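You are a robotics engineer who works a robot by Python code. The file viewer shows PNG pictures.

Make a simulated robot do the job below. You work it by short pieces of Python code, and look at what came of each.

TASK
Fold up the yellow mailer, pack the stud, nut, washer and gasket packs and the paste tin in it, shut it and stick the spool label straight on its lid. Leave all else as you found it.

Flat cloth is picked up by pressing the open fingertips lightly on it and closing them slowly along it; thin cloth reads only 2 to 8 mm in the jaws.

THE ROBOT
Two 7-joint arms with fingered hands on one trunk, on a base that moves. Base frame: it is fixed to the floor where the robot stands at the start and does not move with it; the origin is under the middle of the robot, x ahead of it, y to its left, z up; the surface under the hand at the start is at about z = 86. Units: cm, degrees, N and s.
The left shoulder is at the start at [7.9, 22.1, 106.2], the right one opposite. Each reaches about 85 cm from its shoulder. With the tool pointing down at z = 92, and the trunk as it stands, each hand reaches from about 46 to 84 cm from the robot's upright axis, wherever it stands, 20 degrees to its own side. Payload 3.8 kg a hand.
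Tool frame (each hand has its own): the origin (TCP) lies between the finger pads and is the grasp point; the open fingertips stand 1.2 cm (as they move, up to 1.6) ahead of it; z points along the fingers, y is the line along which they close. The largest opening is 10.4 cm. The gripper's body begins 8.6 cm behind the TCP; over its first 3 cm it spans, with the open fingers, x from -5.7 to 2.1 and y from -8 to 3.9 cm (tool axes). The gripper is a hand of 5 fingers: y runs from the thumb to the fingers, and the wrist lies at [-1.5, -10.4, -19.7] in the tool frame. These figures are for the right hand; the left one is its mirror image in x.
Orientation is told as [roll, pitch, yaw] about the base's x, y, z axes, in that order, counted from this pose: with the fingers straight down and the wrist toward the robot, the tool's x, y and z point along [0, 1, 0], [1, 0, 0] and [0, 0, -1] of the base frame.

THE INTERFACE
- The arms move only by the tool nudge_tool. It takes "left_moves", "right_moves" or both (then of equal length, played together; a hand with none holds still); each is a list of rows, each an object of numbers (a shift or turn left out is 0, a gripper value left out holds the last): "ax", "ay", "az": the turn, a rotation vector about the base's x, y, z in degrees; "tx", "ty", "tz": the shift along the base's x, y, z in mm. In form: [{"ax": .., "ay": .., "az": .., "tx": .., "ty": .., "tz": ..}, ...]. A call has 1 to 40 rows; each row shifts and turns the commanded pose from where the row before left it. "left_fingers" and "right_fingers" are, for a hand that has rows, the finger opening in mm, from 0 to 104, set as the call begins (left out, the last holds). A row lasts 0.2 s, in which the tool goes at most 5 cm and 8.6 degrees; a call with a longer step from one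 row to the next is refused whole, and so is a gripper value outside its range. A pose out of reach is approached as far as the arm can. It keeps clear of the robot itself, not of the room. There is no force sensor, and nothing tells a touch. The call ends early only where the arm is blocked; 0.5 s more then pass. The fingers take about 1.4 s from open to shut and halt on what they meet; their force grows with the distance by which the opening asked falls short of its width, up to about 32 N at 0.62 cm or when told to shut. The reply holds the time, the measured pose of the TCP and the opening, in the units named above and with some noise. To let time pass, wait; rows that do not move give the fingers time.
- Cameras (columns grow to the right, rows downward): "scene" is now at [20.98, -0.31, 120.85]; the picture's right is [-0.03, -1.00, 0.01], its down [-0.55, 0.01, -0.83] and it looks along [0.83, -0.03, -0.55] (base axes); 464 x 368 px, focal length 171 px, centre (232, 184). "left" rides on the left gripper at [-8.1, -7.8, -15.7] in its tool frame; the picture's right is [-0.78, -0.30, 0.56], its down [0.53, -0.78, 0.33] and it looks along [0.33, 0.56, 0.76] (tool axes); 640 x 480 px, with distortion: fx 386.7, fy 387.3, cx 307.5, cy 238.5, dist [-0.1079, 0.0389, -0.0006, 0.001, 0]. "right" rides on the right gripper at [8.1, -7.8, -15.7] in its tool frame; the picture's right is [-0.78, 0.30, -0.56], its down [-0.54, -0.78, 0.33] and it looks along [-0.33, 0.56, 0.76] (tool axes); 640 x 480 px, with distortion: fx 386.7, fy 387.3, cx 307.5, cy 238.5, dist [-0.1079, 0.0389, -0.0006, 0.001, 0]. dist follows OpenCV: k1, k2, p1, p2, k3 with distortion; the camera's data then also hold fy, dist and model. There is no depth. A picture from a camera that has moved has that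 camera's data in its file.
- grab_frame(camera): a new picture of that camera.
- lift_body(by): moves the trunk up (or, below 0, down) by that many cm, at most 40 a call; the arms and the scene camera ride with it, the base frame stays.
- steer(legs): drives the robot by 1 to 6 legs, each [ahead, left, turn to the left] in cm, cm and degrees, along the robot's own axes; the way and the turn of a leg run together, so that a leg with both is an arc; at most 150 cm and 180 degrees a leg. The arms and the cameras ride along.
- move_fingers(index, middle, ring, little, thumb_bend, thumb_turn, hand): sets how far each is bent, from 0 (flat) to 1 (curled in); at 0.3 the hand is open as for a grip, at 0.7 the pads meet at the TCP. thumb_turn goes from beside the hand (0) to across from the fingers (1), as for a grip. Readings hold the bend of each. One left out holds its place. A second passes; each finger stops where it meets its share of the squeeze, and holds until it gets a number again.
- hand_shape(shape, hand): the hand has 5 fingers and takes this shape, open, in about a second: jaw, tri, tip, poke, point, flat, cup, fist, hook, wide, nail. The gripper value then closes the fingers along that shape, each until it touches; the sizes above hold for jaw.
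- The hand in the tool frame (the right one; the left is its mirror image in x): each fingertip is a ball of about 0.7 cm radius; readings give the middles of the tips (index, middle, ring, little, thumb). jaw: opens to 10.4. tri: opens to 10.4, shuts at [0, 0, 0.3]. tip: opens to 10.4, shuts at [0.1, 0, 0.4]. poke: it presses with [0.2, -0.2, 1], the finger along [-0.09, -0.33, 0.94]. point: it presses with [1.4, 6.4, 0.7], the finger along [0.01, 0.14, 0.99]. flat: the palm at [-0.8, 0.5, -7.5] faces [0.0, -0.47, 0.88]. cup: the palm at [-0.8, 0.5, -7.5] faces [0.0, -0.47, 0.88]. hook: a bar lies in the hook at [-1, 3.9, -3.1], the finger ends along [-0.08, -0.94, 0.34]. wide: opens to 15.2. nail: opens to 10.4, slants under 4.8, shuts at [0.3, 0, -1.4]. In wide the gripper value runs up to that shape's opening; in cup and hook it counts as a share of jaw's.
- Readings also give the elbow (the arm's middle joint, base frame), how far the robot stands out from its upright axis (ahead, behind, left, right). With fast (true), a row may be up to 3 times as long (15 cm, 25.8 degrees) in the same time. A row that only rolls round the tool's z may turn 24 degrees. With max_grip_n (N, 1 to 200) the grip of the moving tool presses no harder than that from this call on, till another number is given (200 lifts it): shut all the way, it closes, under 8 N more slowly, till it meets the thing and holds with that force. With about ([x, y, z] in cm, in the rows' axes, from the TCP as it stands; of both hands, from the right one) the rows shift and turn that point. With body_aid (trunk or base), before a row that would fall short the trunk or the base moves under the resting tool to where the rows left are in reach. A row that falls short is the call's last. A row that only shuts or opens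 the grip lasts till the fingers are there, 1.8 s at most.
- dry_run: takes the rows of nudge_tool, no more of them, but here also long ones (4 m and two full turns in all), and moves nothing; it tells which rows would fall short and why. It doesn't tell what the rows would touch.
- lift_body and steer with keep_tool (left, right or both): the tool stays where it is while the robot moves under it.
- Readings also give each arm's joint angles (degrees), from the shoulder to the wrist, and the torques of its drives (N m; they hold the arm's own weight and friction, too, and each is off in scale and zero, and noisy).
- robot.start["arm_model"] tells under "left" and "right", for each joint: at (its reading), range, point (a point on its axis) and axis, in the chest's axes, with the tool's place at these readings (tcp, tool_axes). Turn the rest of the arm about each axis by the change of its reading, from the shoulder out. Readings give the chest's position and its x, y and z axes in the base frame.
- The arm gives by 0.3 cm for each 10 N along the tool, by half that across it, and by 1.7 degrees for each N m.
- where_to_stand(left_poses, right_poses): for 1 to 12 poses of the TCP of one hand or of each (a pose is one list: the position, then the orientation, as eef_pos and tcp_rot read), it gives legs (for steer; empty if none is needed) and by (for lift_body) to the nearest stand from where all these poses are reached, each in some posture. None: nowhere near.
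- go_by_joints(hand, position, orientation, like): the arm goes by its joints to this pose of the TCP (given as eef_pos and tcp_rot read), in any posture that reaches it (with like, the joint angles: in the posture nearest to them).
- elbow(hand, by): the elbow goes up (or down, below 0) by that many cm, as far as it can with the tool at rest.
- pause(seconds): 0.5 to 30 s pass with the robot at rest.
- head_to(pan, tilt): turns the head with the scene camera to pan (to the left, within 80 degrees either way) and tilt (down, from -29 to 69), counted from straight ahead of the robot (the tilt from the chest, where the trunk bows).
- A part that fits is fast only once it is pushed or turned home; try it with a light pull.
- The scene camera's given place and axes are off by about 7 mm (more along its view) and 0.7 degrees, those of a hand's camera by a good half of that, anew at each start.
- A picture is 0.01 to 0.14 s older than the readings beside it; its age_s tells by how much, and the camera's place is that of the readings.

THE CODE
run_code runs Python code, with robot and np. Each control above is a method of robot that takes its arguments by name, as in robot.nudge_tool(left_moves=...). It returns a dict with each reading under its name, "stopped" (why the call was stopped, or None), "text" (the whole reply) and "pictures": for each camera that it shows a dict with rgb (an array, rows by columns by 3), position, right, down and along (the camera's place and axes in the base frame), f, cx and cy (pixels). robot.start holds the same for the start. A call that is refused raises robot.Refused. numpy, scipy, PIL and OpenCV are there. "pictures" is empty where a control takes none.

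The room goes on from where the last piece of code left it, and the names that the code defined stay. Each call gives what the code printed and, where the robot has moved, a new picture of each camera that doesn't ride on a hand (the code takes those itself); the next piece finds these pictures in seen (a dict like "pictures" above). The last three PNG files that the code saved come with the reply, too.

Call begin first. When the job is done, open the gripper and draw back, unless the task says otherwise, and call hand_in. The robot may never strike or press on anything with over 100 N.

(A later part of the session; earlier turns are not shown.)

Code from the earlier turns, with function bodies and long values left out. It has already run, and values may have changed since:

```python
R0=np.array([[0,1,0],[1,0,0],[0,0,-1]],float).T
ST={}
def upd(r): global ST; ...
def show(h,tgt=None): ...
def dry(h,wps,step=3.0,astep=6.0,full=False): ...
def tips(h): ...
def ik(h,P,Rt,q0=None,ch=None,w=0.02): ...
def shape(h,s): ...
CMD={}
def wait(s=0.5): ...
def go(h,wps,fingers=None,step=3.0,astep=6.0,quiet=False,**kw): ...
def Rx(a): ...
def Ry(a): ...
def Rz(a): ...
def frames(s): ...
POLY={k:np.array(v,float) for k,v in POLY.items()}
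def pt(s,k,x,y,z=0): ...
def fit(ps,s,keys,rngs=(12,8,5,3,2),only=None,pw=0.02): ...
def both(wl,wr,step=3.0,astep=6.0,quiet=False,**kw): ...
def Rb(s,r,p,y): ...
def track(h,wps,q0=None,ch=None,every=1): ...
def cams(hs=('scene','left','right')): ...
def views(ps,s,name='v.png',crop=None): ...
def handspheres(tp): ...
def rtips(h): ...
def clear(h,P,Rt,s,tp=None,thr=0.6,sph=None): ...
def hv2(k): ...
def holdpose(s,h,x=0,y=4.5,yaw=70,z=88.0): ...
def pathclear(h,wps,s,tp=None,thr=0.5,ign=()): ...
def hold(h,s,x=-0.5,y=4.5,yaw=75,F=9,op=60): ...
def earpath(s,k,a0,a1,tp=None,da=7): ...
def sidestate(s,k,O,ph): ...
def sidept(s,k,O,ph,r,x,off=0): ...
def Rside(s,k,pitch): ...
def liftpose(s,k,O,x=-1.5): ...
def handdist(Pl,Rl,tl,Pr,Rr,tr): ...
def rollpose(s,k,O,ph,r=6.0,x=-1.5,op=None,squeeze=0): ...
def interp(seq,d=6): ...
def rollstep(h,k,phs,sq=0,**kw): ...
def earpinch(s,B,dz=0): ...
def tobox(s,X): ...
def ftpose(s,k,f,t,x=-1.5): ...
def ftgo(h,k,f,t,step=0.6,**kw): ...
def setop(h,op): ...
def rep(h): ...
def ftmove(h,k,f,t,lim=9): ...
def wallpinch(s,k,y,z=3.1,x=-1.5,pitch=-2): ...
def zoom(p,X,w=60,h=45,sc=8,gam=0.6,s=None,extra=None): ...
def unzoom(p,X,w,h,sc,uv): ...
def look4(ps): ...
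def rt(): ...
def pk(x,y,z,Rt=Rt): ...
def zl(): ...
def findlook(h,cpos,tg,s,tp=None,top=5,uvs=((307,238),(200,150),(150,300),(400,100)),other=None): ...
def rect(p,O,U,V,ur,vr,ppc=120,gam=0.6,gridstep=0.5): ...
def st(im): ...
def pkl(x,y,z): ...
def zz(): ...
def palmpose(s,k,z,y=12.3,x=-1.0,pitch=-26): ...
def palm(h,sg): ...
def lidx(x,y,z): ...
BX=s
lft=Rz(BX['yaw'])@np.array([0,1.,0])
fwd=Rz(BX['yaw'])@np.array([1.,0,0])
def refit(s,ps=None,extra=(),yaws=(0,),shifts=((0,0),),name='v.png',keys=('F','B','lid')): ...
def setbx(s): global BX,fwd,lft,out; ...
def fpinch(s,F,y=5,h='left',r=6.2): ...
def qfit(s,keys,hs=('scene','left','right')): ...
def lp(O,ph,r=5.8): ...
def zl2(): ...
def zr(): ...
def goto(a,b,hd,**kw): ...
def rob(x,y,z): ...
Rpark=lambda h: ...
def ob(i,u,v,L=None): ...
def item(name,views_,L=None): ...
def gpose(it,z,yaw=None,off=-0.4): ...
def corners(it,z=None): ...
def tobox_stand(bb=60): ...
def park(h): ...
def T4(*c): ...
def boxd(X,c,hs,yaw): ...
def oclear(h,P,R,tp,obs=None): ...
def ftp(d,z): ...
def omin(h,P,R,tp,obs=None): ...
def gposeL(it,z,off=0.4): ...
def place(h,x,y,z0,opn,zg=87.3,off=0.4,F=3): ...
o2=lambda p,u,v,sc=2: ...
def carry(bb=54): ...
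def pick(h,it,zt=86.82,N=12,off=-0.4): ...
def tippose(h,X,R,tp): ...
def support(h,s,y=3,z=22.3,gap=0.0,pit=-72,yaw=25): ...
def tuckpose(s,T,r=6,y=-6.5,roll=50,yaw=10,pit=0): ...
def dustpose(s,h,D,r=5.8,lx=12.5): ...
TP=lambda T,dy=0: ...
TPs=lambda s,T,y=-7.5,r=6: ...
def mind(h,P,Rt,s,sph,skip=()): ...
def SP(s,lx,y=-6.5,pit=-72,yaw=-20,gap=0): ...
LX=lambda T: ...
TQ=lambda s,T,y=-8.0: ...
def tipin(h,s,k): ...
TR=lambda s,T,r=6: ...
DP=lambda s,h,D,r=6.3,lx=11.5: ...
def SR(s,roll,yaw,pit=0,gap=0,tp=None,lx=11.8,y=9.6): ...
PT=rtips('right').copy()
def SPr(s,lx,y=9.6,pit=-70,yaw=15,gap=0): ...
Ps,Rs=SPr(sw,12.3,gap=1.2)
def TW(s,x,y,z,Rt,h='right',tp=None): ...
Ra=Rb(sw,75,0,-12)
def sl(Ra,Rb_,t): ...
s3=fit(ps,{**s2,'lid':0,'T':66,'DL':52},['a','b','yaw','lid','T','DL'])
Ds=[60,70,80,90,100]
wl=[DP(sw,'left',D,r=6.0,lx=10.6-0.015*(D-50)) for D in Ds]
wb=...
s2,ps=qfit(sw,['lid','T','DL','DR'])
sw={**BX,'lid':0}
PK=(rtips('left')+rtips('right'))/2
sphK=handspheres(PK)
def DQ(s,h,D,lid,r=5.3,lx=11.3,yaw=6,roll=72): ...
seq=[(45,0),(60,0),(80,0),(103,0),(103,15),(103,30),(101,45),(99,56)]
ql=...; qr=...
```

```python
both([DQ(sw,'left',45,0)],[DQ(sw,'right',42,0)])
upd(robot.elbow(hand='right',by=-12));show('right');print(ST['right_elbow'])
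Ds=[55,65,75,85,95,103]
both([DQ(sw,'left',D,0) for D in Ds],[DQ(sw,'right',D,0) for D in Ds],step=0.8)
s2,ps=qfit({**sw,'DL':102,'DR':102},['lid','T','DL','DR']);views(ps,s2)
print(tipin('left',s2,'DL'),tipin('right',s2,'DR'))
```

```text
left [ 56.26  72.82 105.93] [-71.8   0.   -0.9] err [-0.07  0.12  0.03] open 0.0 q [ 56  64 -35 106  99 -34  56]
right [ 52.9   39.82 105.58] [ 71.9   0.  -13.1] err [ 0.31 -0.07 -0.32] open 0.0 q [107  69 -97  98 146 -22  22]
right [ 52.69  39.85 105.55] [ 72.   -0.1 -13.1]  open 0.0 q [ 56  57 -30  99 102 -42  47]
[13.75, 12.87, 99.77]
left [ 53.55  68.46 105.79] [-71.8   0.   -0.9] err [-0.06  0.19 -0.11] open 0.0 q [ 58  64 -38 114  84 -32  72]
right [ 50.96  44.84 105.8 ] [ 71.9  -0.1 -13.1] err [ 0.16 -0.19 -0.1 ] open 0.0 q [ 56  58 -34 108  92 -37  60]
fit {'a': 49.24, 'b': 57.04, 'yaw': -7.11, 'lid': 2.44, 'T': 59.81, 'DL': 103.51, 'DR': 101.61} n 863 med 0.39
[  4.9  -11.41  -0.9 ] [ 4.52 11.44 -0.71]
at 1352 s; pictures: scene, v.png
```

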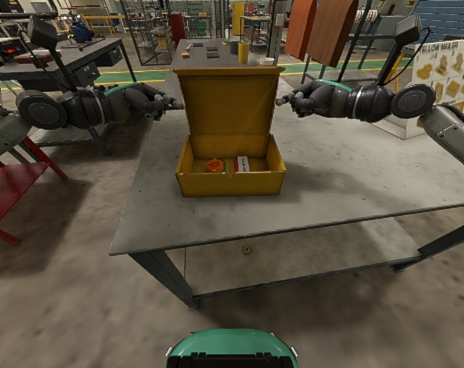

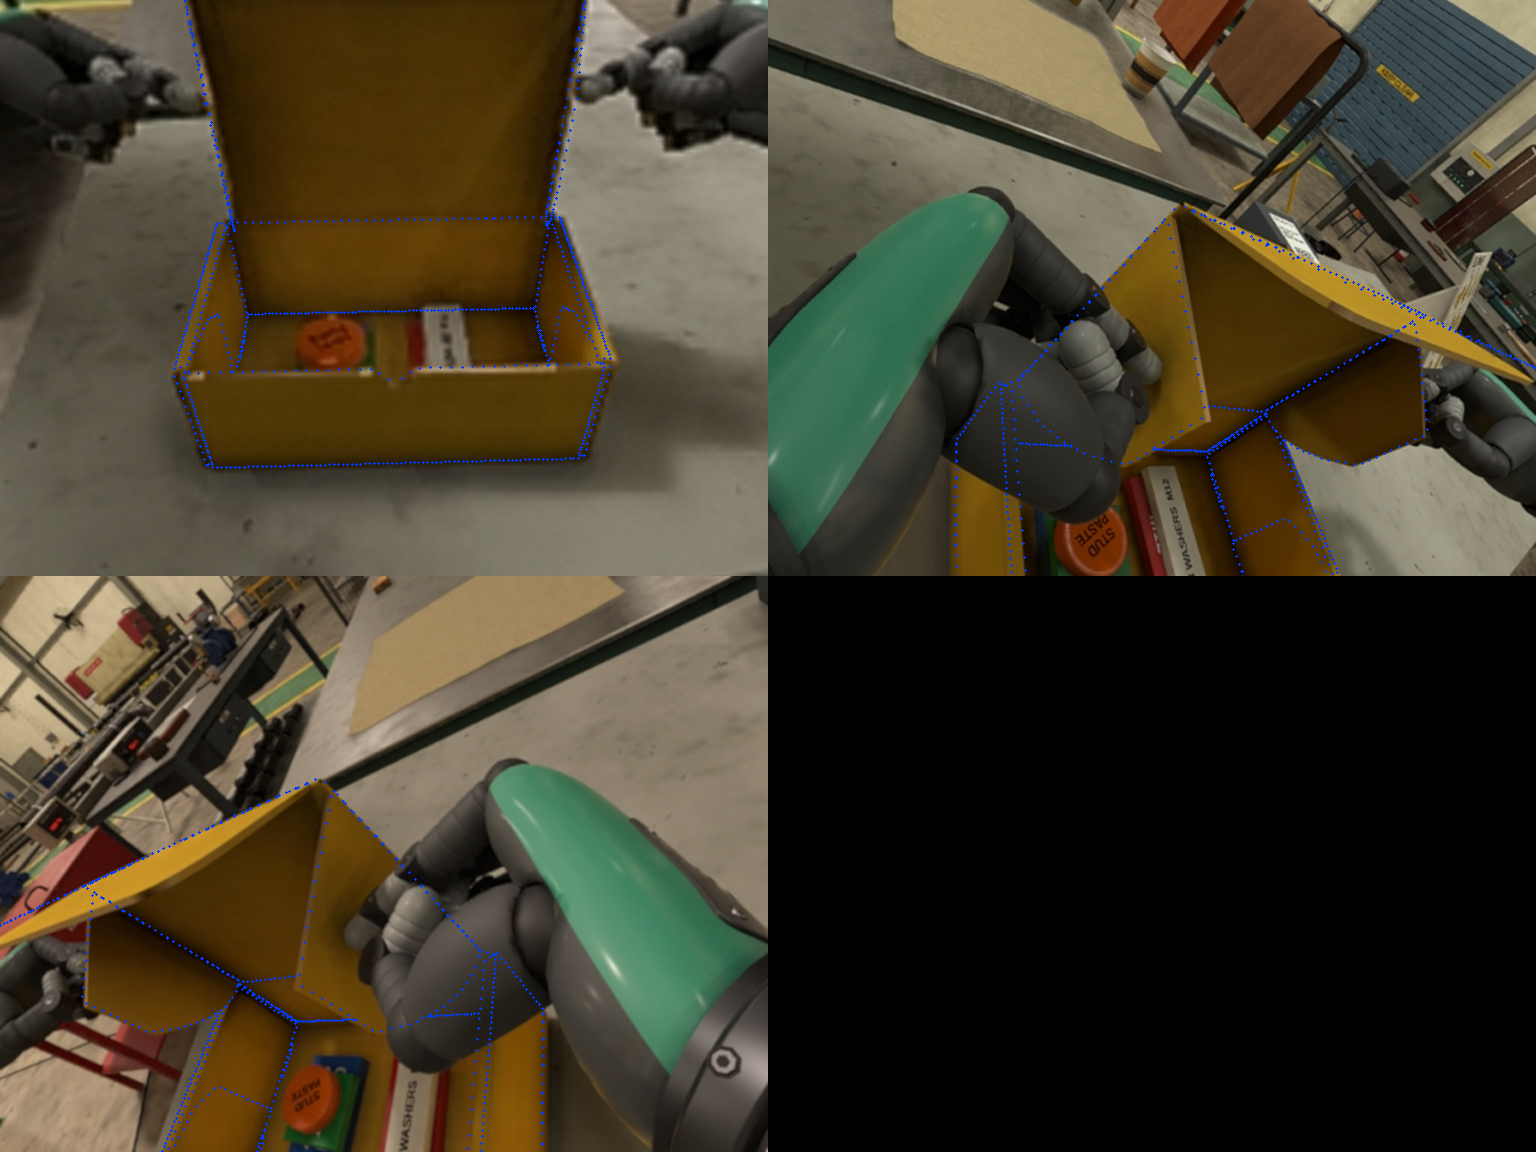

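```python
Ls=[5,10,15,20,25]
both([DQ(sw,'left',104,l) for l in Ls],[DQ(sw,'right',104,l) for l in Ls],step=0.6)
s2,ps=qfit({**sw,'DL':102,'DR':102,'lid':25,'T':67},['lid','T','DL','DR']);views(ps,s2)
views(ps,s2,'v2.png',crop='raw')
print(tipin('left',s2,'DL'),tipin('right',s2,'DR'))
```

```text
left [ 49.3   68.79 102.64] [-71.8  -6.3  -1. ] err [-0.08  0.11  0.06] open 0.0 q [ 47  72 -37 124  76 -18  76]
right [ 46.5   45.59 102.67] [ 72.1  -6.3 -13. ] err [-0.09 -0.04  0.09] open 0.0 q [ 43  67 -31 119  92 -23  56]
fit {'a': 48.99, 'b': 56.84, 'yaw': -7.03, 'lid': 23.38, 'T': 72.81, 'DL': 100.89, 'DR': 104.21} n 562 med 0.55
[  5.54 -11.18  -0.85] [ 5.38 11.16 -0.71]
at 1354 s; pictures: scene, v.png, v2.png
```

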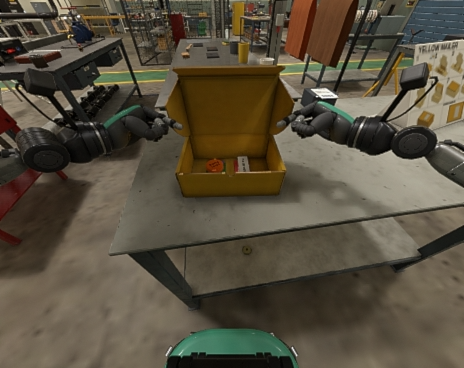

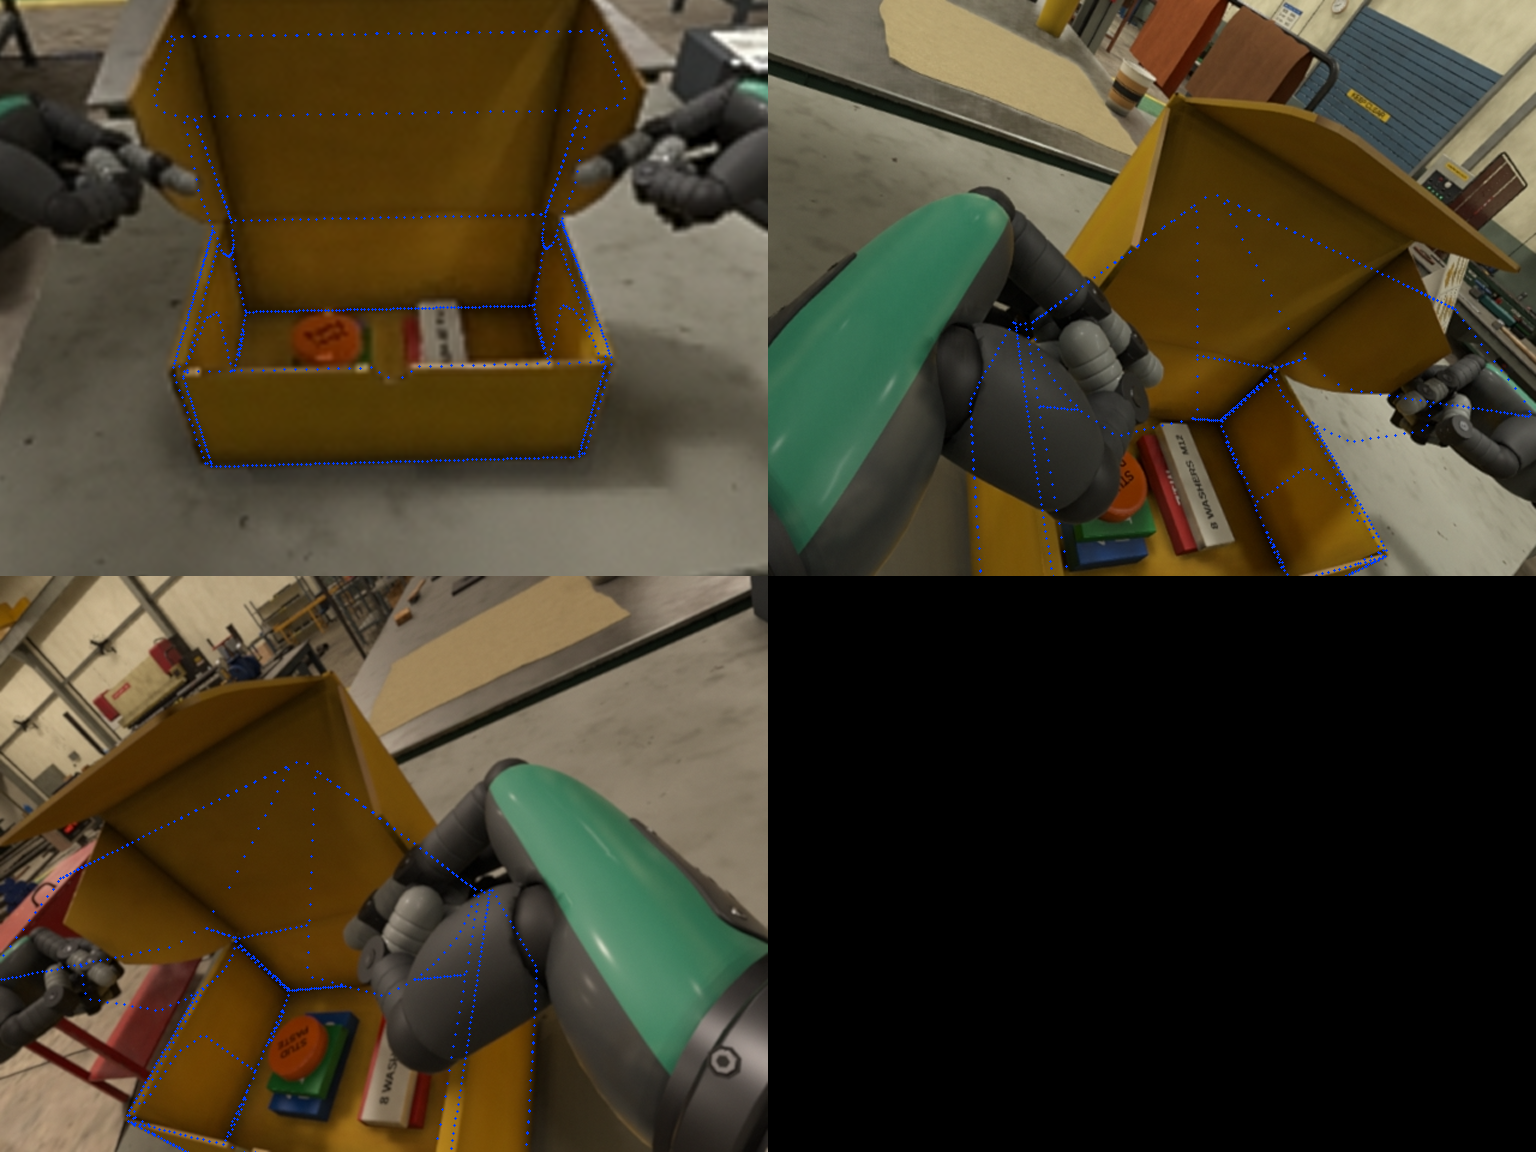

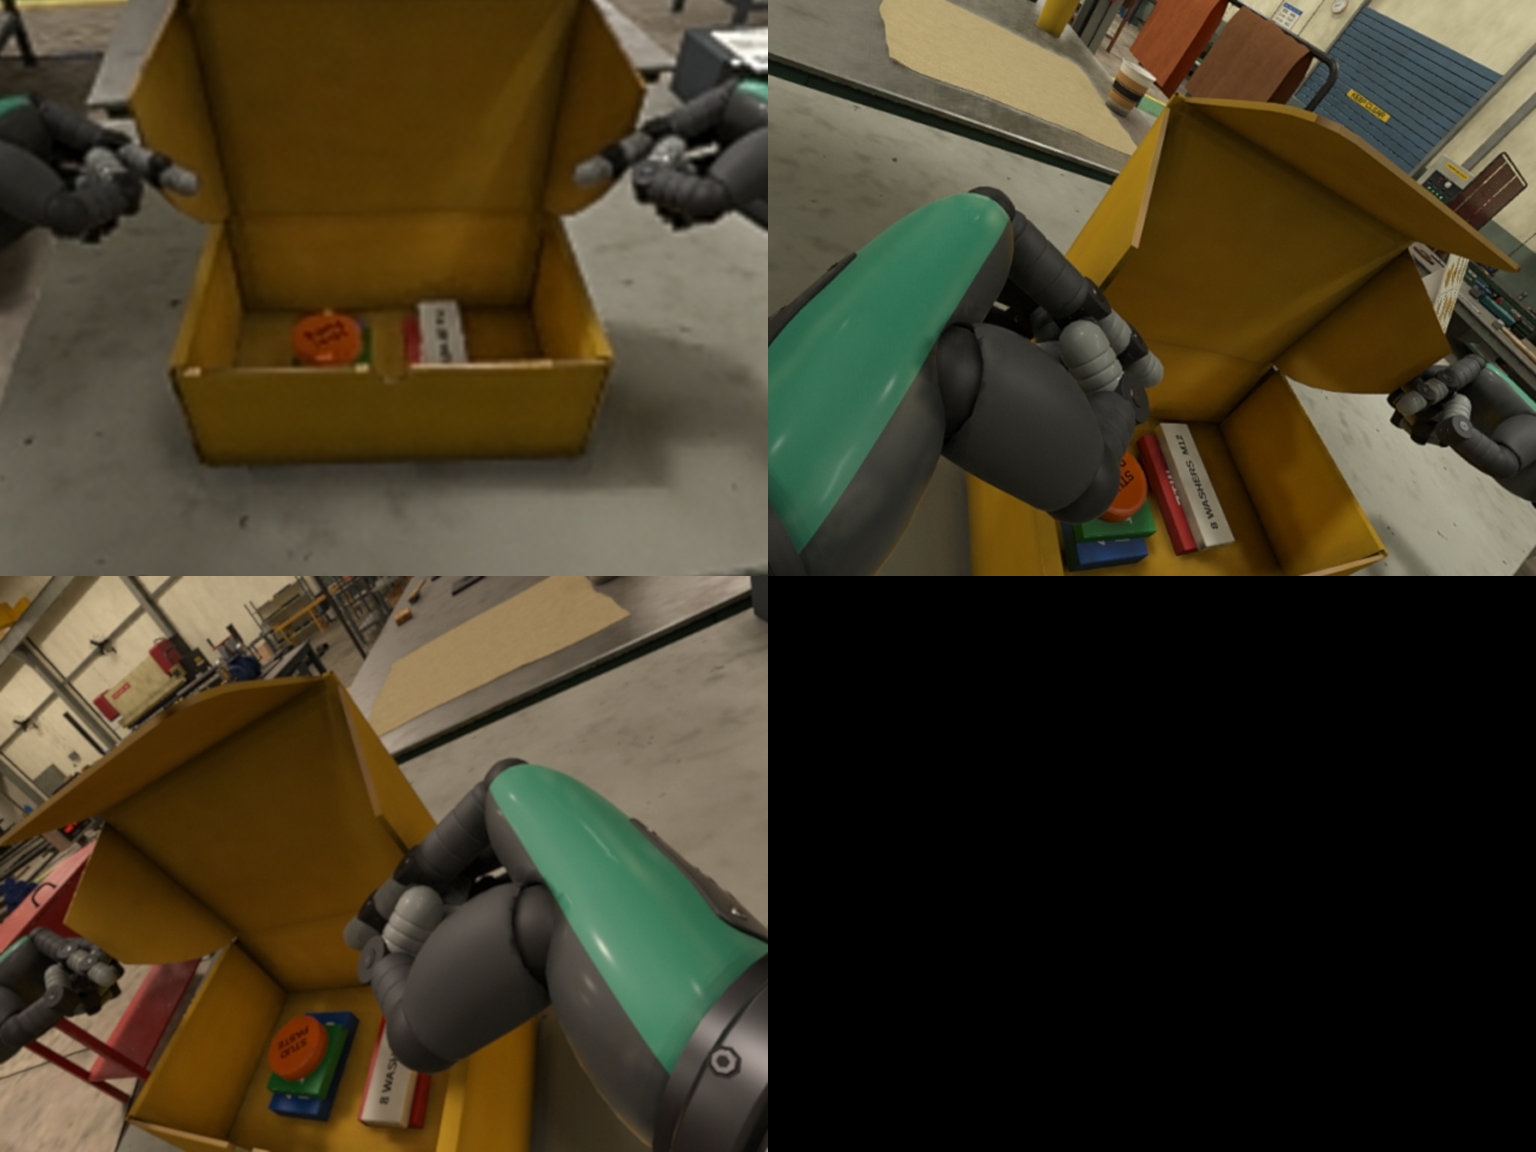

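```python
s0={**sw,'lid':1,'DL':67,'DR':67}
s2=fit(ps,s0,['a','b','yaw','lid','T','DL','DR']);setbx(s2)
wl=[(CMD['left'][0]+lft*5-fwd*0.5,CMD['left'][1]),(CMD['left'][0]+lft*11+[0,0,2],Rb(BX,-72,0,10))]
wr=[(CMD['right'][0]-lft*5-fwd*0.5,CMD['right'][1]),(CMD['right'][0]-lft*11+[0,0,2],Rb(BX,72,0,-10))]
print(pathclear('left',wl,BX,thr=0.3),pathclear('right',wr,BX,thr=0.3))
both(wl,wr)
for h in('left','right'): shape(h,'tip')
upd(robot.nudge_tool(left_moves=[{}]*6,right_moves=[{}]*6,left_fingers=48,right_fingers=48))
wait(0.5)
print(rtips('left').round(2));print(rtips('right').round(2))
```

```text
fit {'a': 48.99, 'b': 56.99, 'yaw': -7.06, 'lid': 0.6, 'T': 66.9, 'DL': 72.24, 'DR': 69.67} n 935 med 0.52
  row 0 [ 46.3  44.4 102.6] ['DR:f0 0.2']
True False
left [ 50.71  79.74 104.42] [-71.9  -0.1   2.5] err [-0.02  0.14 -0.16] open 0.0 q [ 34  95 -26 118 147 -16  22]
right [ 45.08  34.6  104.77] [ 72.   -0.1 -17.2] err [-0.15 -0.11  0.19] open 0.0 q [ 24  80  -8 112 124 -29  37]
[[ 0.02  3.11  0.33]
 [-0.91 -0.45 -4.64]
 [-2.5  -0.69 -5.48]
 [-3.62 -0.82 -6.23]
 [-0.05 -3.2   0.37]]
[[ 0.    3.08  0.34]
 [-0.94 -0.47 -4.76]
 [-2.49 -0.73 -5.52]
 [-3.72 -0.88 -6.12]
 [ 0.05 -3.21  0.29]]
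at 1361 s; pictures: scene
```

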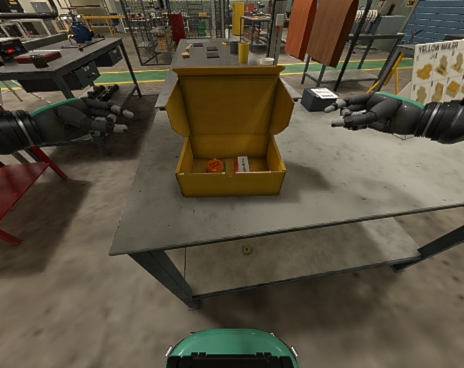

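```python
TPN=(rtips('left')+rtips('right'))/2;sphN=handspheres(TPN)
def CH(s,h,D,lid,lx=10.5,yaw=17,roll=76,k=0.55,gap=0.0,tp=None):
    tp=TPN if tp is None else tp
    sg=1 if h=='left' else -1;m=np.array([-1,1,1]) if h=='left' else 1
    Rt=Rz(s['yaw'])@Ry(-k*lid)@Rz(sg*yaw*-1)@Rx(-roll*sg)@R0 if False else Rz(s['yaw'])@Ry(-k*lid)@Rz(-sg*yaw)@Rx(-roll*sg)@R0
    T_=frames({**s,'lid':lid})['lid'];Rl_=T_[:3,:3]
    d=Rl_.T@(Rt@((tp[4]-tp[0])*m))   # thumb minus index in lid axes
    n=-0.85-gap+d[2]
    # thumb on outer face of flap folded by D
    yt=sg*(11.8+(n*np.cos(np.radians(D))+0.83)/np.sin(np.radians(D)))
    Xi=(T_@np.array([lx,yt-d[1],-0.85-gap,1]))[:3]
    return Xi-Rt@(tp[0]*m),Rt
def inpanel(X,s,k):
    T_=frames(s)[k];return ((X-T_[:3,3])@T_[:3,:3]).round(2)
sw=dict(BX)
for yaw in(17,-17):
  print('yaw',yaw)
  for D,lid in((60,0),(80,0),(103,0),(103,20),(102,40),(100,58)):
    s={**sw,'DL':max(D,72),'DR':max(D,70),'lid':lid};P,Rt=CH(sw,'right',D,lid,yaw=yaw);X=P+TPN@Rt.T
    print(D,lid,inpanel(X[0],s,'lid'),inpanel(X[4],s,'DR'),clear('right',P,Rt,s,TPN,thr=0.6))
```

```text
yaw 17
60 0 [ 10.5  -13.9   -0.85] [ 6.21 10.49 -1.94] 
80 0 [ 10.5  -11.71  -0.85] [ 5.4  10.49 -0.83] lid:tip0 0.0 | DR:tip4 -0.0,tip0 0.0
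103 0 [10.5  -9.61 -0.85] [ 5.12 10.49 -0.83] lid:tip0 0.0 | DR:tip4 -0.0
103 20 [10.5  -9.63 -0.85] [ 5.04 11.43 -0.83] lid:tip0 0.0 | DR:tip4 -0.0
102 40 [10.5  -9.76 -0.85] [ 4.81 12.35 -0.83] lid:tip0 0.0 | DR:tip4 -0.0
100 58 [10.5  -9.99 -0.85] [ 4.49 13.14 -0.83] lid:tip0 0.0 | DR:tip4 -0.0
yaw -17
60 0 [ 10.5  -17.58  -0.85] [ 6.21 10.49 -1.94] 
80 0 [ 10.5  -15.39  -0.85] [ 5.4  10.49 -0.83] DR:tip4 -0.0,th 0.5
103 0 [ 10.5  -13.29  -0.85] [ 5.12 10.49 -0.83] DR:tip4 -0.0
103 20 [ 10.5  -13.31  -0.85] [ 5.05 11.43 -0.83] DR:tip4 -0.0
102 40 [ 10.5  -13.45  -0.85] [ 4.82 12.35 -0.83] DR:tip4 -0.0
100 58 [ 10.5  -13.67  -0.85] [ 4.49 13.14 -0.83] DR:tip4 -0.0
at 1361 s; pictures: none, as the robot has not moved
```

```python
def CA(h,dy,gap=0.7):
    P,Rt=CH(sw,h,104,0,gap=gap);sg=1 if h=='left' else -1
    return P+lft*sg*dy,Rt
seq=[(104,l) for l in(0,10,20,30)]+[(103,40),(102,50),(101,57)]
for h in('left','right'):
    w=[CA(h,9),CA(h,4.5)]
    print(h,pathclear(h,w,sw,TPN,thr=0.4),dry(h,w+[CA(h,0)]+[CH(sw,h,*x) for x in seq]))
    track(h,w+[CA(h,0)]+[CH(sw,h,*x) for x in seq],every=3)
both([CA('left',9),CA('left',4.5)],[CA('right',9),CA('right',4.5)])
s2,ps=qfit(sw,['lid','T','DL','DR']);views(ps,s2)
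for h,k in(('left','DL'),('right','DR')): print(inpanel(tips(h)[0],s2,'lid'),inpanel(tips(h)[4],s2,k))
```

```text
left True every row is in reach
[ 58.4  75.9 105.3] [-76.   0. -24.] [ 60  39 -16  72 111 -74  22] e 0.00 elb [ 26. 101.  97.]
[ 56.6  66.9 105.3] [-76.   0. -24.] [ 57  31 -16  82 100 -68  31] e 0.00 elb [27. 97. 94.]
[ 51.4  67.5 103.5] [-71. -16. -25.] [ 41  30  -7  99  99 -63  18] e 0.00 elb [22. 98. 89.]
[47.9 68.3 99.7] [-66. -30. -27.] [ 28  26   0 106 102 -61  -2] e 0.00 elb [17. 98. 86.]
right True every row is in reach
[ 53.5  36.4 105.3] [76.  0. 10.] [ 66  35 -18  62 111 -80  17] e 0.00 elb [16. 23. 98.]
[ 54.   45.6 105.3] [76.  0. 10.] [ 61  29 -18  76 103 -71  26] e 0.00 elb [17. 26. 95.]
[ 48.7  46.2 103.5] [ 71. -16.  11.] [ 45  29  -8  93 103 -67  14] e 0.00 elb [12. 26. 90.]
[45.2 46.3 99.7] [ 66. -30.  13.] [ 32  26  -1 101 105 -66  -5] e 0.00 elb [ 7. 28. 86.]
left [ 57.87  71.7  105.36] [-76.    0.1 -24.2] err [-0.    0.29  0.07] open 4.67 q [ 65  45 -33  77 122 -62  21]
right [ 53.88  40.5  105.03] [76.1  0.   9.9] err [-0.21 -0.33 -0.26] open 4.75 q [ 67  40 -30  68 120 -69  18]
fit {'a': 49.29, 'b': 56.94, 'yaw': -7.25, 'lid': 2.07, 'T': 64.46, 'DL': 72.89, 'DR': 71.84} n 1102 med 0.34
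[10.52 14.5  -1.56] [  5.62 -10.68  -3.  ]
[ 10.18 -14.51  -1.49] [ 5.71 10.46 -2.96]
at 1364 s; pictures: scene, v.png
```

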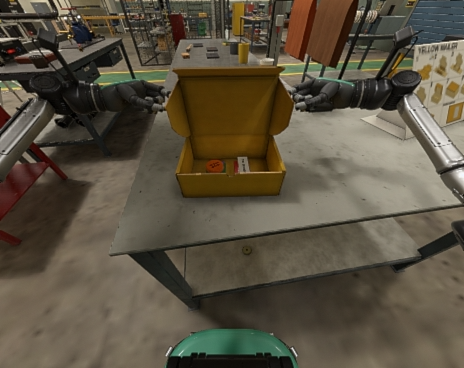

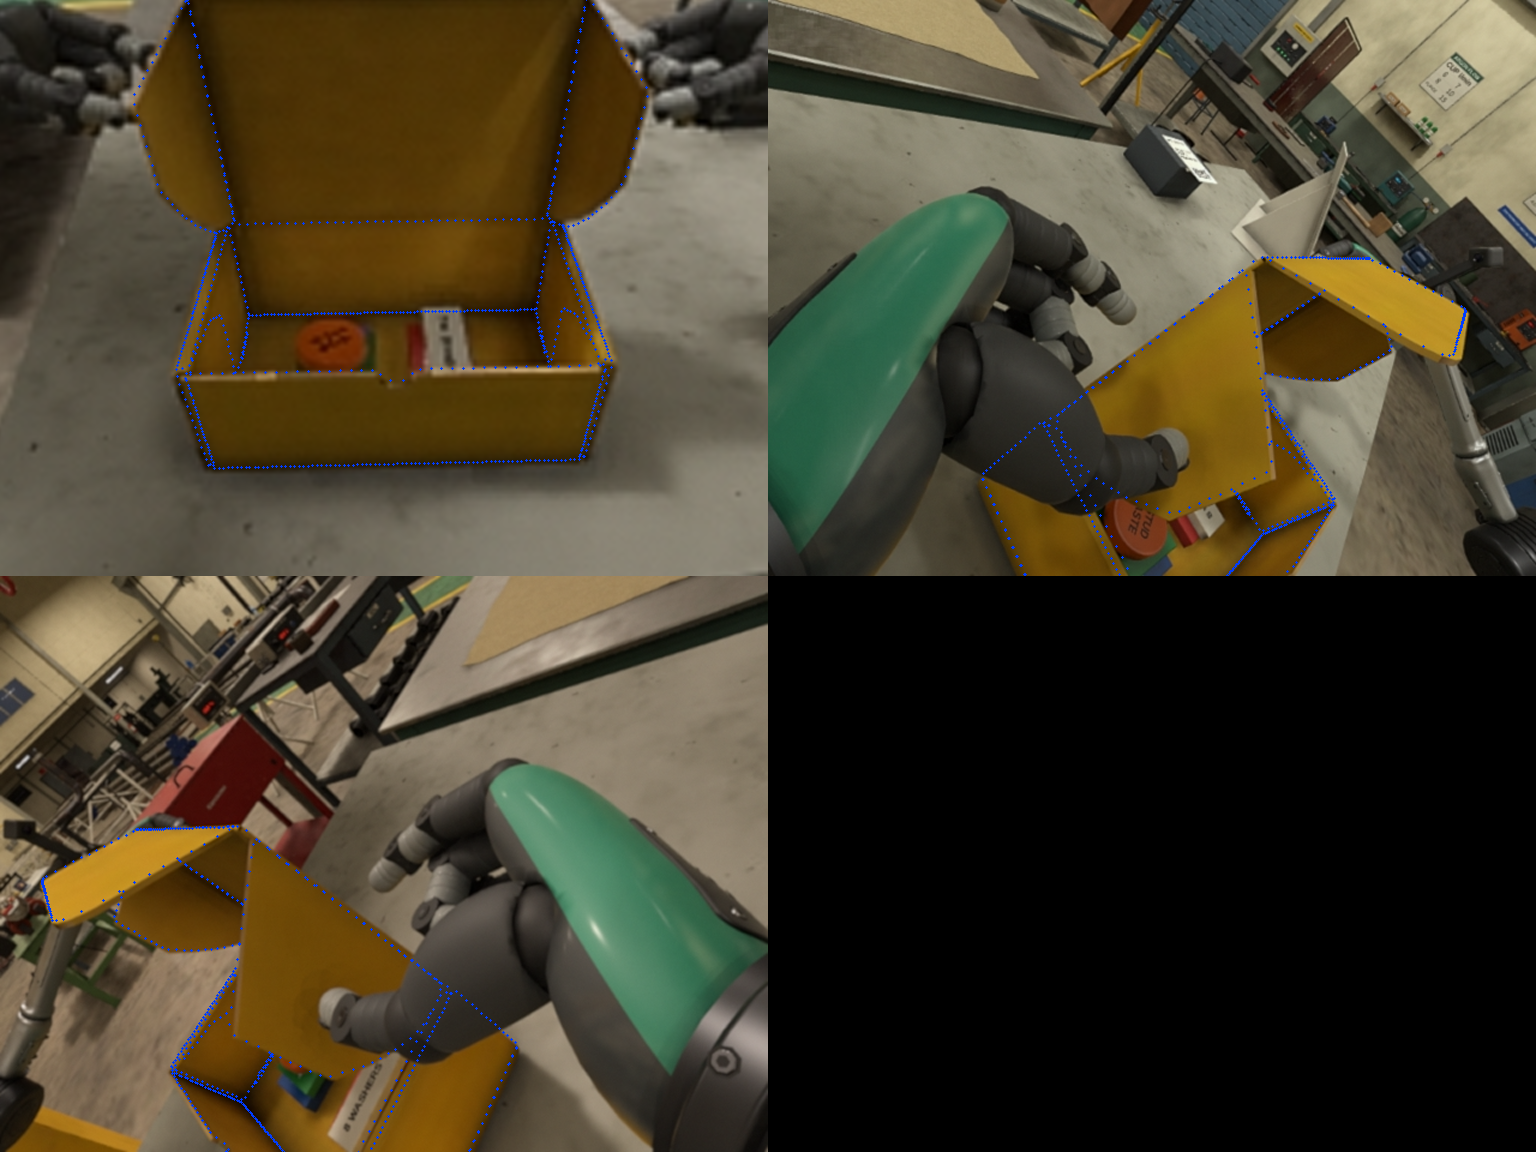

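```python
sw={**sw,'a':49.15,'b':56.96,'yaw':-7.15}
both([CA('left',0,0.5)],[CA('right',0,0.5)],step=0.8)
Ls=[2,8,14,20]
both([CH(sw,'left',104,l) for l in Ls],[CH(sw,'right',104,l) for l in Ls],step=0.5)
s2,ps=qfit({**sw,'DL':103,'DR':103,'lid':20,'T':67},['lid','T','DL','DR']);views(ps,s2)
for h,k in(('left','DL'),('right','DR')): print(inpanel(tips(h)[0],s2,'lid'),inpanel(tips(h)[4],s2,k))
```

```text
left [ 57.14  67.11 105.31] [-76.    0.1 -24.3] err [-0.15  0.23  0.02] open 4.88 q [ 65  42 -35  80 118 -57  25]
right [ 54.45  45.3  105.28] [76.1  0.  10. ] err [-0.13 -0.03 -0.01] open 4.81 q [ 67  37 -32  74 116 -64  22]
left [ 53.22  67.48 104.6 ] [-72.7 -10.4 -24.7] err [0.02 0.19 0.2 ] open 4.99 q [ 55  48 -30  93 121 -50  16]
right [ 50.51  45.87 104.3 ] [ 72.6 -10.6  10.1] err [-0.01 -0.09 -0.1 ] open 4.93 q [ 55  42 -27  88 118 -57  14]
fit {'a': 49.07, 'b': 56.96, 'yaw': -7.41, 'lid': 18.3, 'T': 58.7, 'DL': 98.52, 'DR': 99.05} n 980 med 0.51
[10.68  9.65 -0.76] [  5.43 -11.41  -0.65]
[10.41 -9.45 -0.72] [ 5.28 11.15 -0.54]
at 1368 s; pictures: scene, v.png
```

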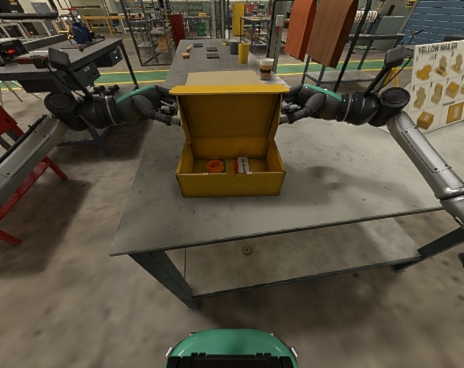

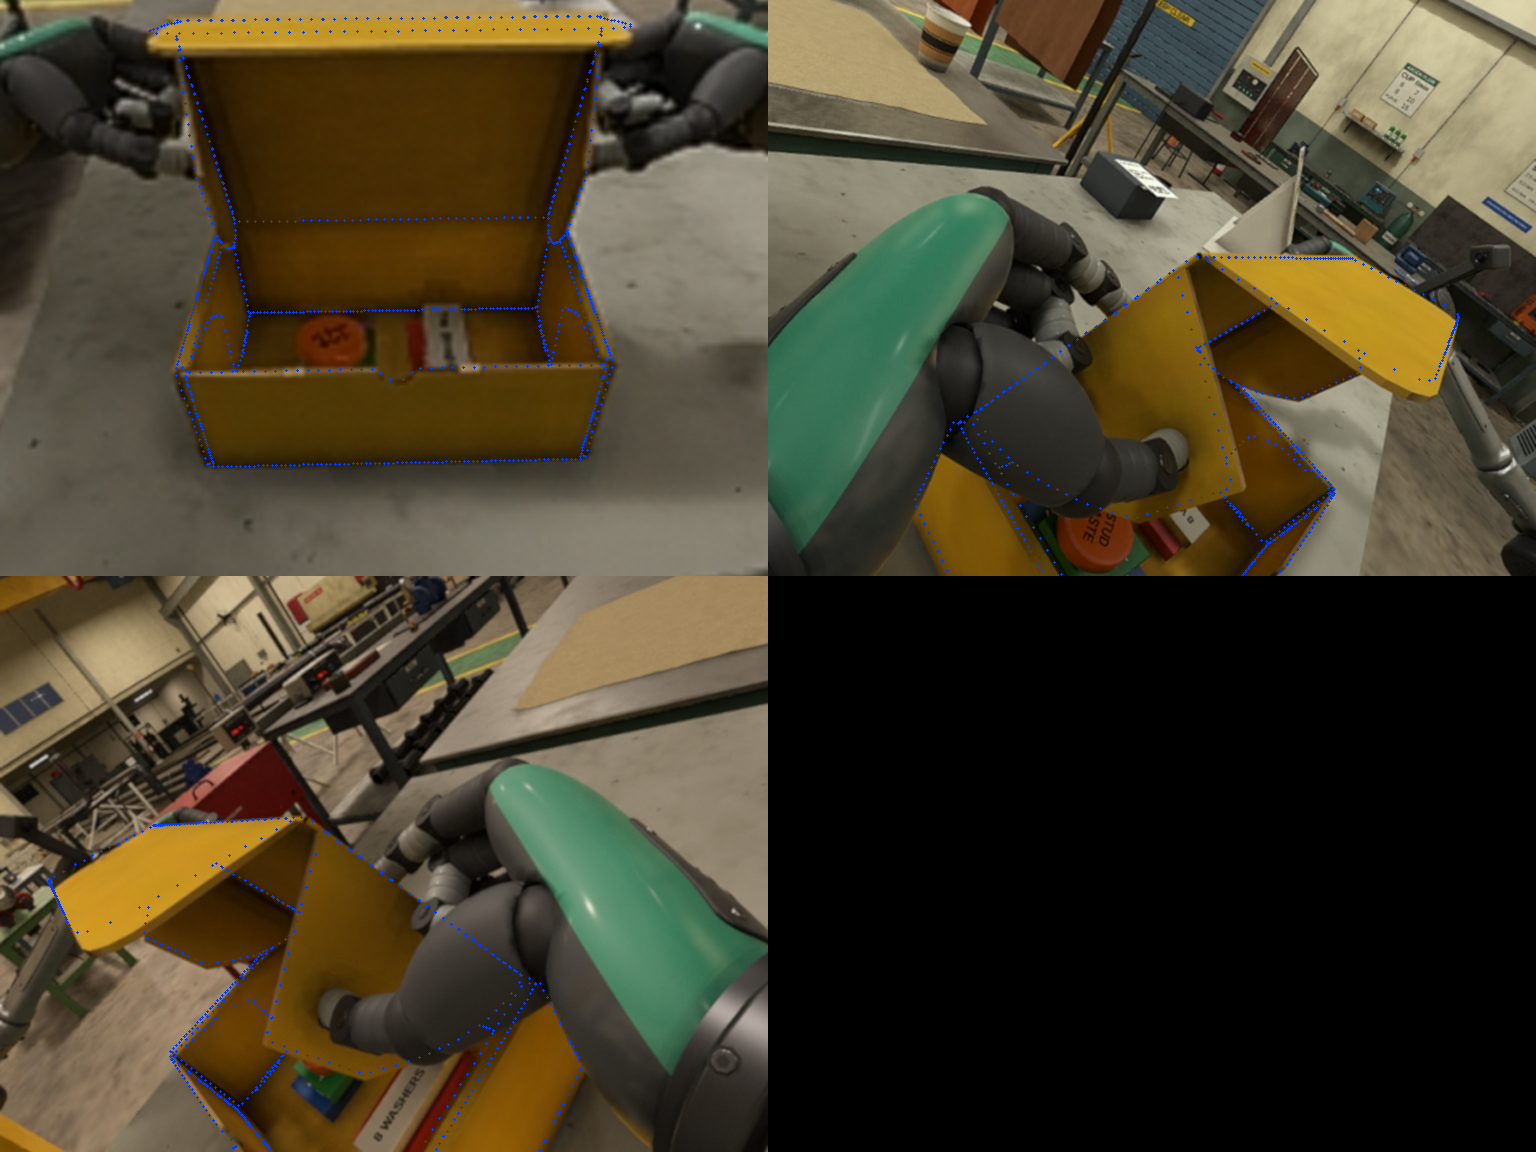

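```python
Ls=[26,32,37,42]
both([CH(sw,'left',104,l) for l in Ls],[CH(sw,'right',104,l) for l in Ls],step=0.5)
ps=cams()
s2=fit(ps,{**sw,'DL':100,'DR':100,'lid':41,'T':68},['a','b','yaw','lid','T','DL','DR']);views(ps,s2)
for h,k in(('left','DL'),('right','DR')): print(inpanel(tips(h)[0],s2,'lid'),inpanel(tips(h)[4],s2,k))
```

```text
left [ 49.92  67.89 102.14] [-68.6 -22.2 -25.7] err [0.13 0.11 0.11] open 4.89 q [ 41  49 -22 103 123 -44   1]
right [ 47.08  46.14 101.93] [ 68.7 -21.9  11. ] err [-0.03 -0.18 -0.1 ] open 4.81 q [ 42  44 -19  98 120 -53   0]
fit {'a': 48.54, 'b': 56.92, 'yaw': -7.09, 'lid': 37.64, 'T': 64.83, 'DL': 104.35, 'DR': 98.94} n 966 med 0.49
[10.12  9.79 -0.67] [  5.03 -11.69  -1.21]
[10.09 -9.53 -0.55] [ 5.32 11.62 -0.57]
at 1371 s; pictures: scene, v.png
```

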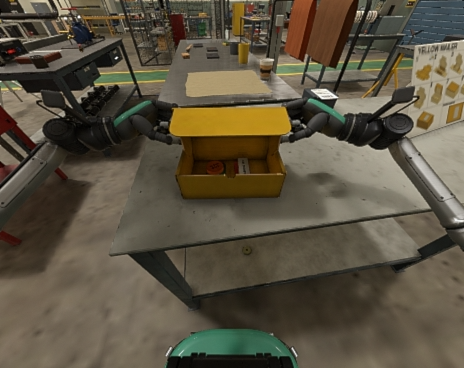

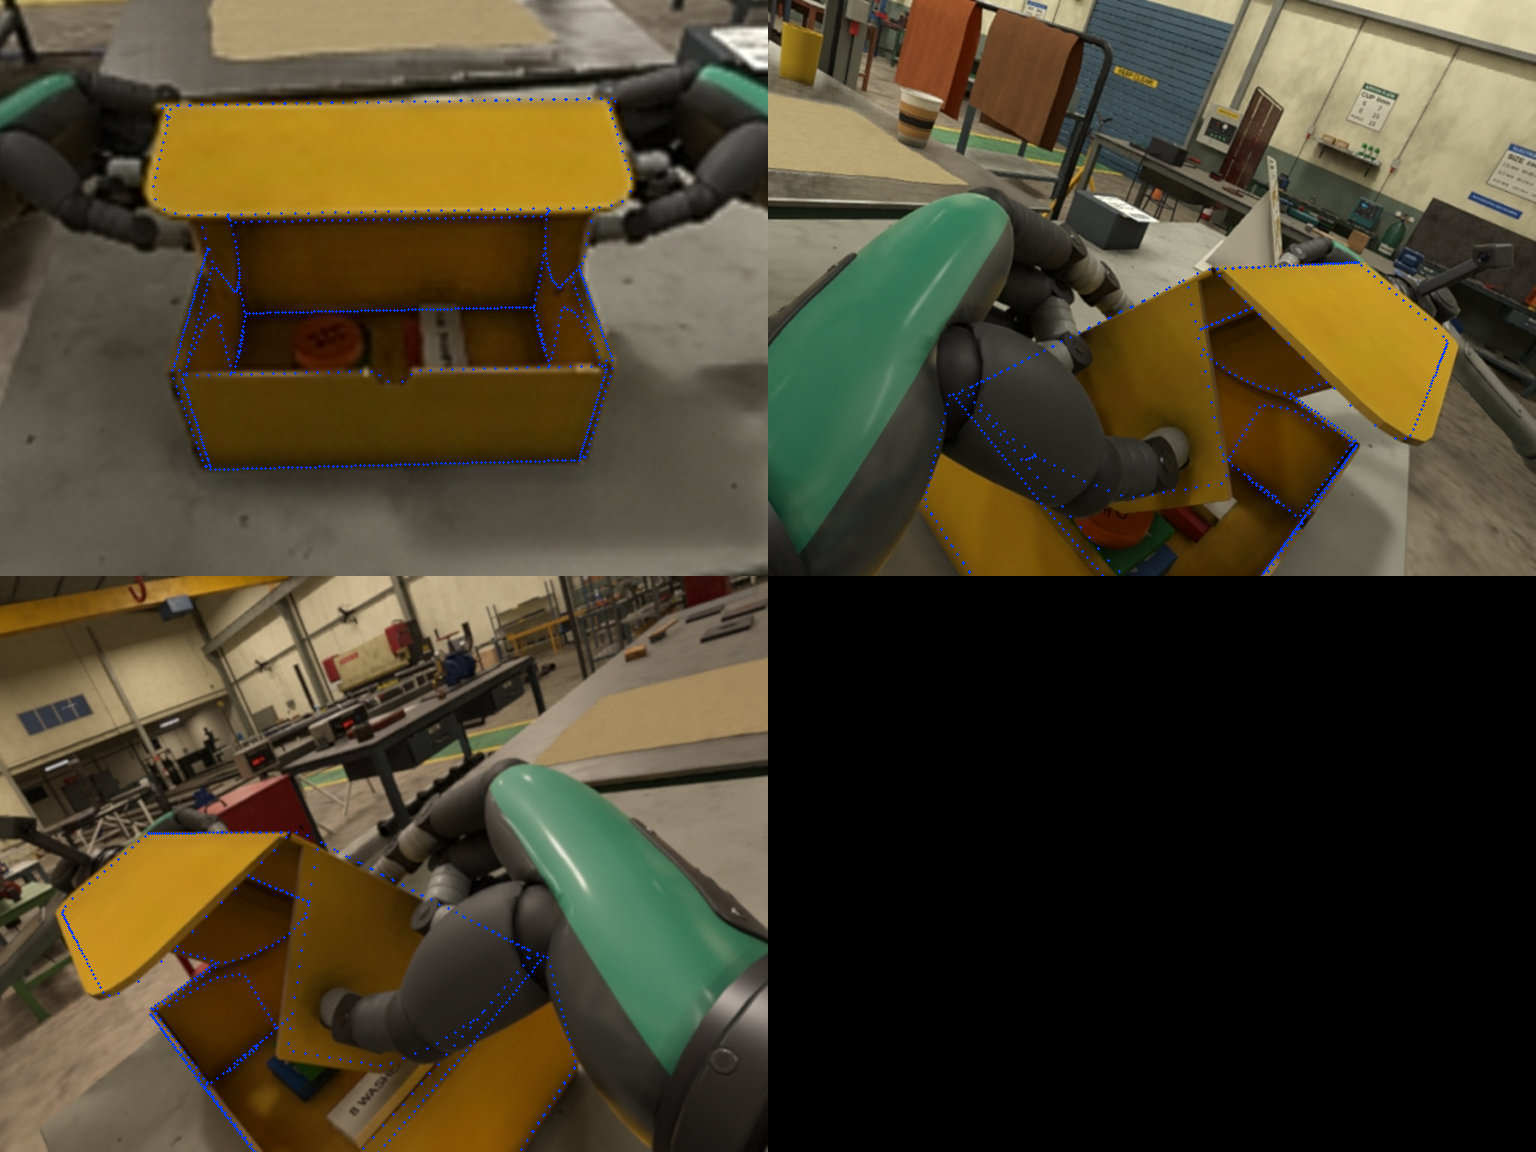

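```python
sw={**sw,'a':48.65}
Ls=[44,49,54]
both([CH(sw,'left',102,l) for l in Ls],[CH(sw,'right',102,l) for l in Ls],step=0.5)
ps=cams()
s2=fit(ps,{**sw,'DL':100,'DR':100,'lid':53,'T':68},['a','b','yaw','lid','T','DL','DR']);views(ps,s2)
for h,k in(('left','DL'),('right','DR')): print(inpanel(tips(h)[0],s2,'lid'),inpanel(tips(h)[4],s2,k))
path=[(54,62),(54,80),(56,107),(66,105)]
res=[];q0=np.array(ST['left_joint angles'])
for roll in(0,-25,-50):
  for pit in(-15,-30,-45):
    for yaw in(0,-25,-50):
        Rt=Rb(s2,roll,pit,yaw);cm=9;em=0;q=np.array([60,55,-50,120,110,-40,0.]);q4=0
        for l,T in path[1:]:
            s={**s2,'lid':l,'T':T,'DL':92,'DR':92};P,_=tippose('left',pt(s,'T',5,0,-0.83),Rt,PK)
            o=mind('left',P,Rt,s,sphK,skip={('T','tip0')});cm=min(cm,min(o.values()));q,e=ik('left',P,Rt,q);em=max(em,e);q4=max(q4,q[3])
        res.append((roll,pit,yaw,round(cm,2),round(em,2),round(q4),q.round().astype(int)))
for r in res:
    if r[3]>0.15: print(*r)
```

```text
left [ 47.85  68.28 100.34] [-66.3 -28.5 -26.6] err [-0.02  0.11  0.12] open 4.74 q [ 33  49 -18 106 125 -43 -10]
right [ 44.91  46.24 100.22] [ 66.5 -28.3  12.2] err [-0.22 -0.04 -0.  ] open 4.8 q [ 34  43 -14 102 122 -52 -10]
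fit {'a': 48.03, 'b': 56.95, 'yaw': -7.3, 'lid': 51.31, 'T': 70.34, 'DL': 106.58, 'DR': 109.93} n 659 med 0.47
[10.21  9.92 -0.68] [  4.62 -12.4   -1.45]
[10.14 -9.73 -0.57] [ 4.72 12.33 -1.62]
0 -45 0 0.3 0.0 138 [ 20   5 -53 136 -51 -79  40]
0 -45 -25 0.23 1.98 143 [ 70  48 -79 143 -11 -69  78]
at 1372 s; pictures: scene, v.png
```

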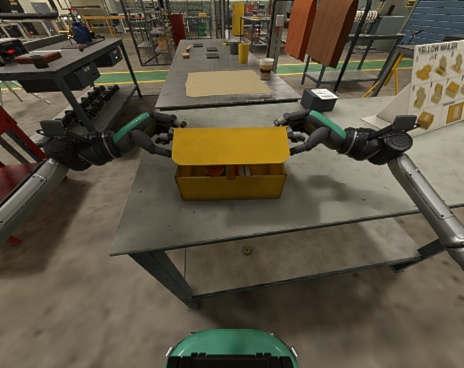

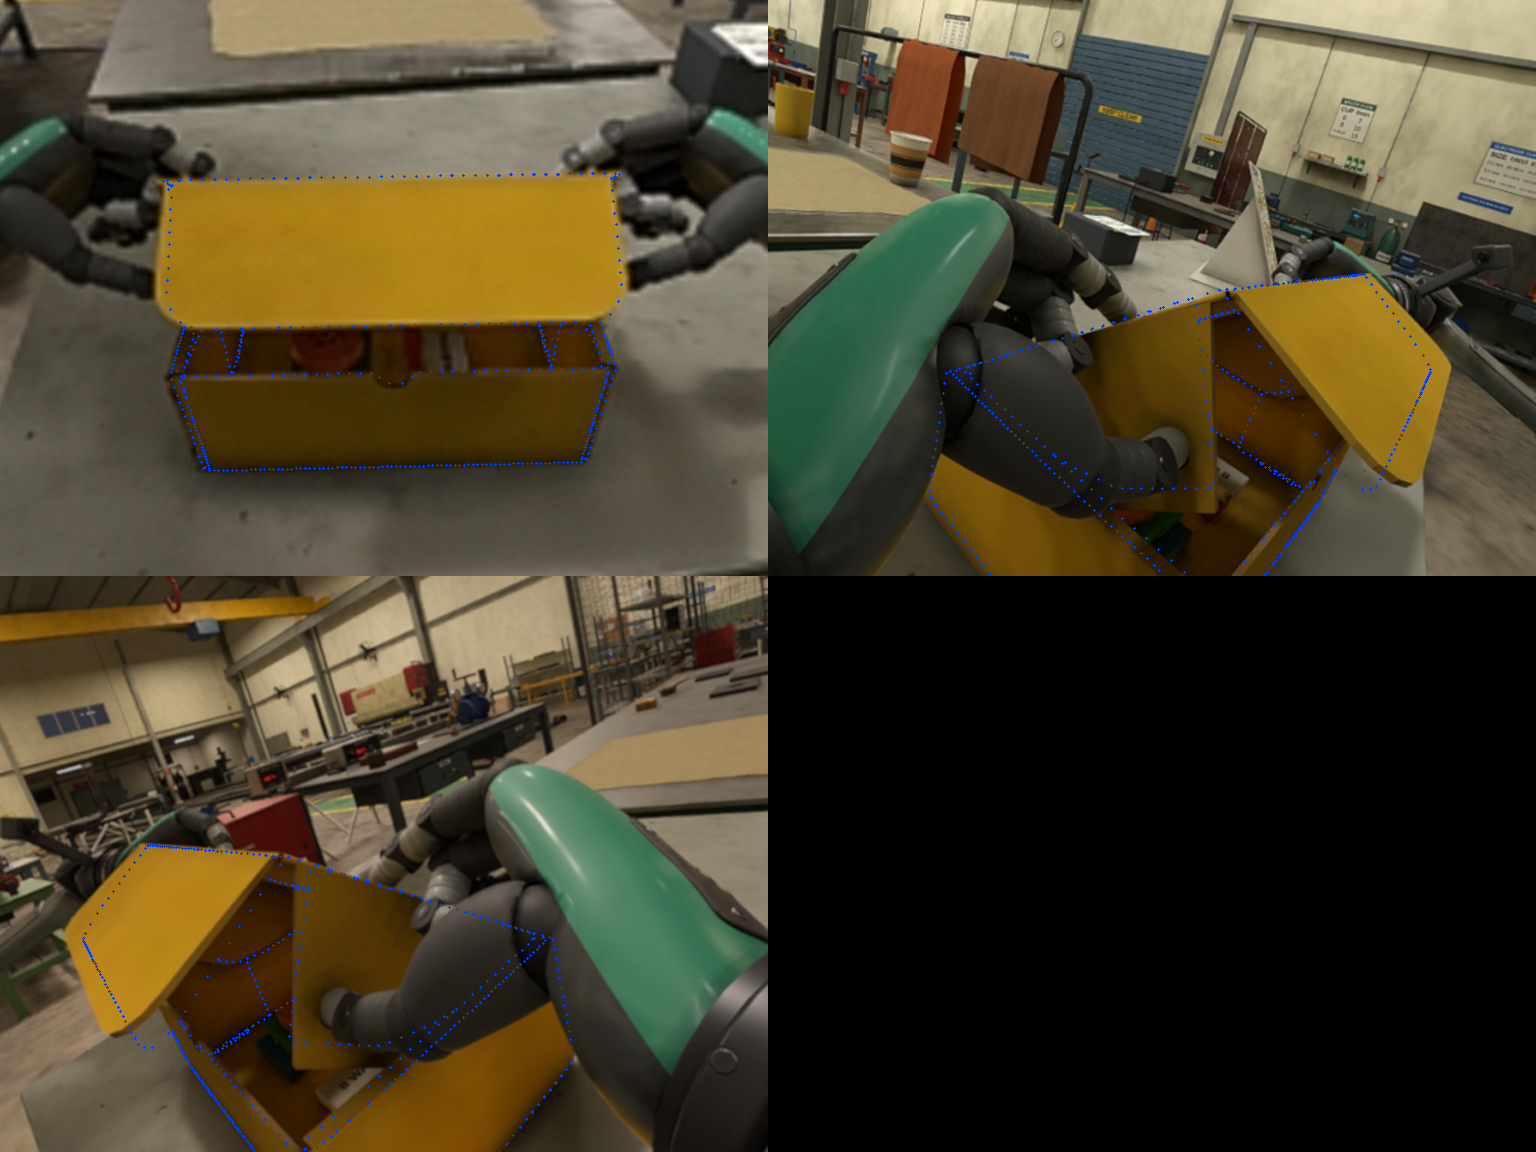

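```python
print({k:POLY[k].round(2).tolist() for k in('T','lid','DL','F')})
sb={**s2,'a':48.6,'lid':53,'T':68,'DL':99,'DR':99}
s3=fit(ps,sb,['a','b','yaw'],only=['F','L','R','floor'])
s4=fit(ps,s3,['lid','T'],only=['lid','T'])
views(ps,s4)
```

```text
{'T': [[0.0, -11.25], [6.4, -11.25], [7.5, -10.8], [8.0, -9.7], [8.0, 9.7], [7.5, 10.8], [6.4, 11.25], [0.0, 11.25]], 'lid': [[0.0, -11.8], [16.0, -11.8], [16.0, 11.8], [0.0, 11.8]], 'DL': [[0.0, -0.2], [1.5, -0.45], [3.2, -1.3], [4.8, -2.8], [6.3, -4.7], [7.7, -7.2], [7.7, -12.6], [0.0, -15.2]], 'F': [[0.0, -12.4], [8.7, -12.4], [8.7, -1.1], [8.0, -0.8], [7.7, 0.0], [8.0, 0.8], [8.7, 1.1], [8.7, 12.4], [0.0, 12.4]]}
fit {'a': 48.06, 'b': 56.97, 'yaw': -7.59} n 294 med 0.26
fit {'lid': 51.29, 'T': 56.99} n 292 med 0.72
at 1372 s; pictures: v.png
```

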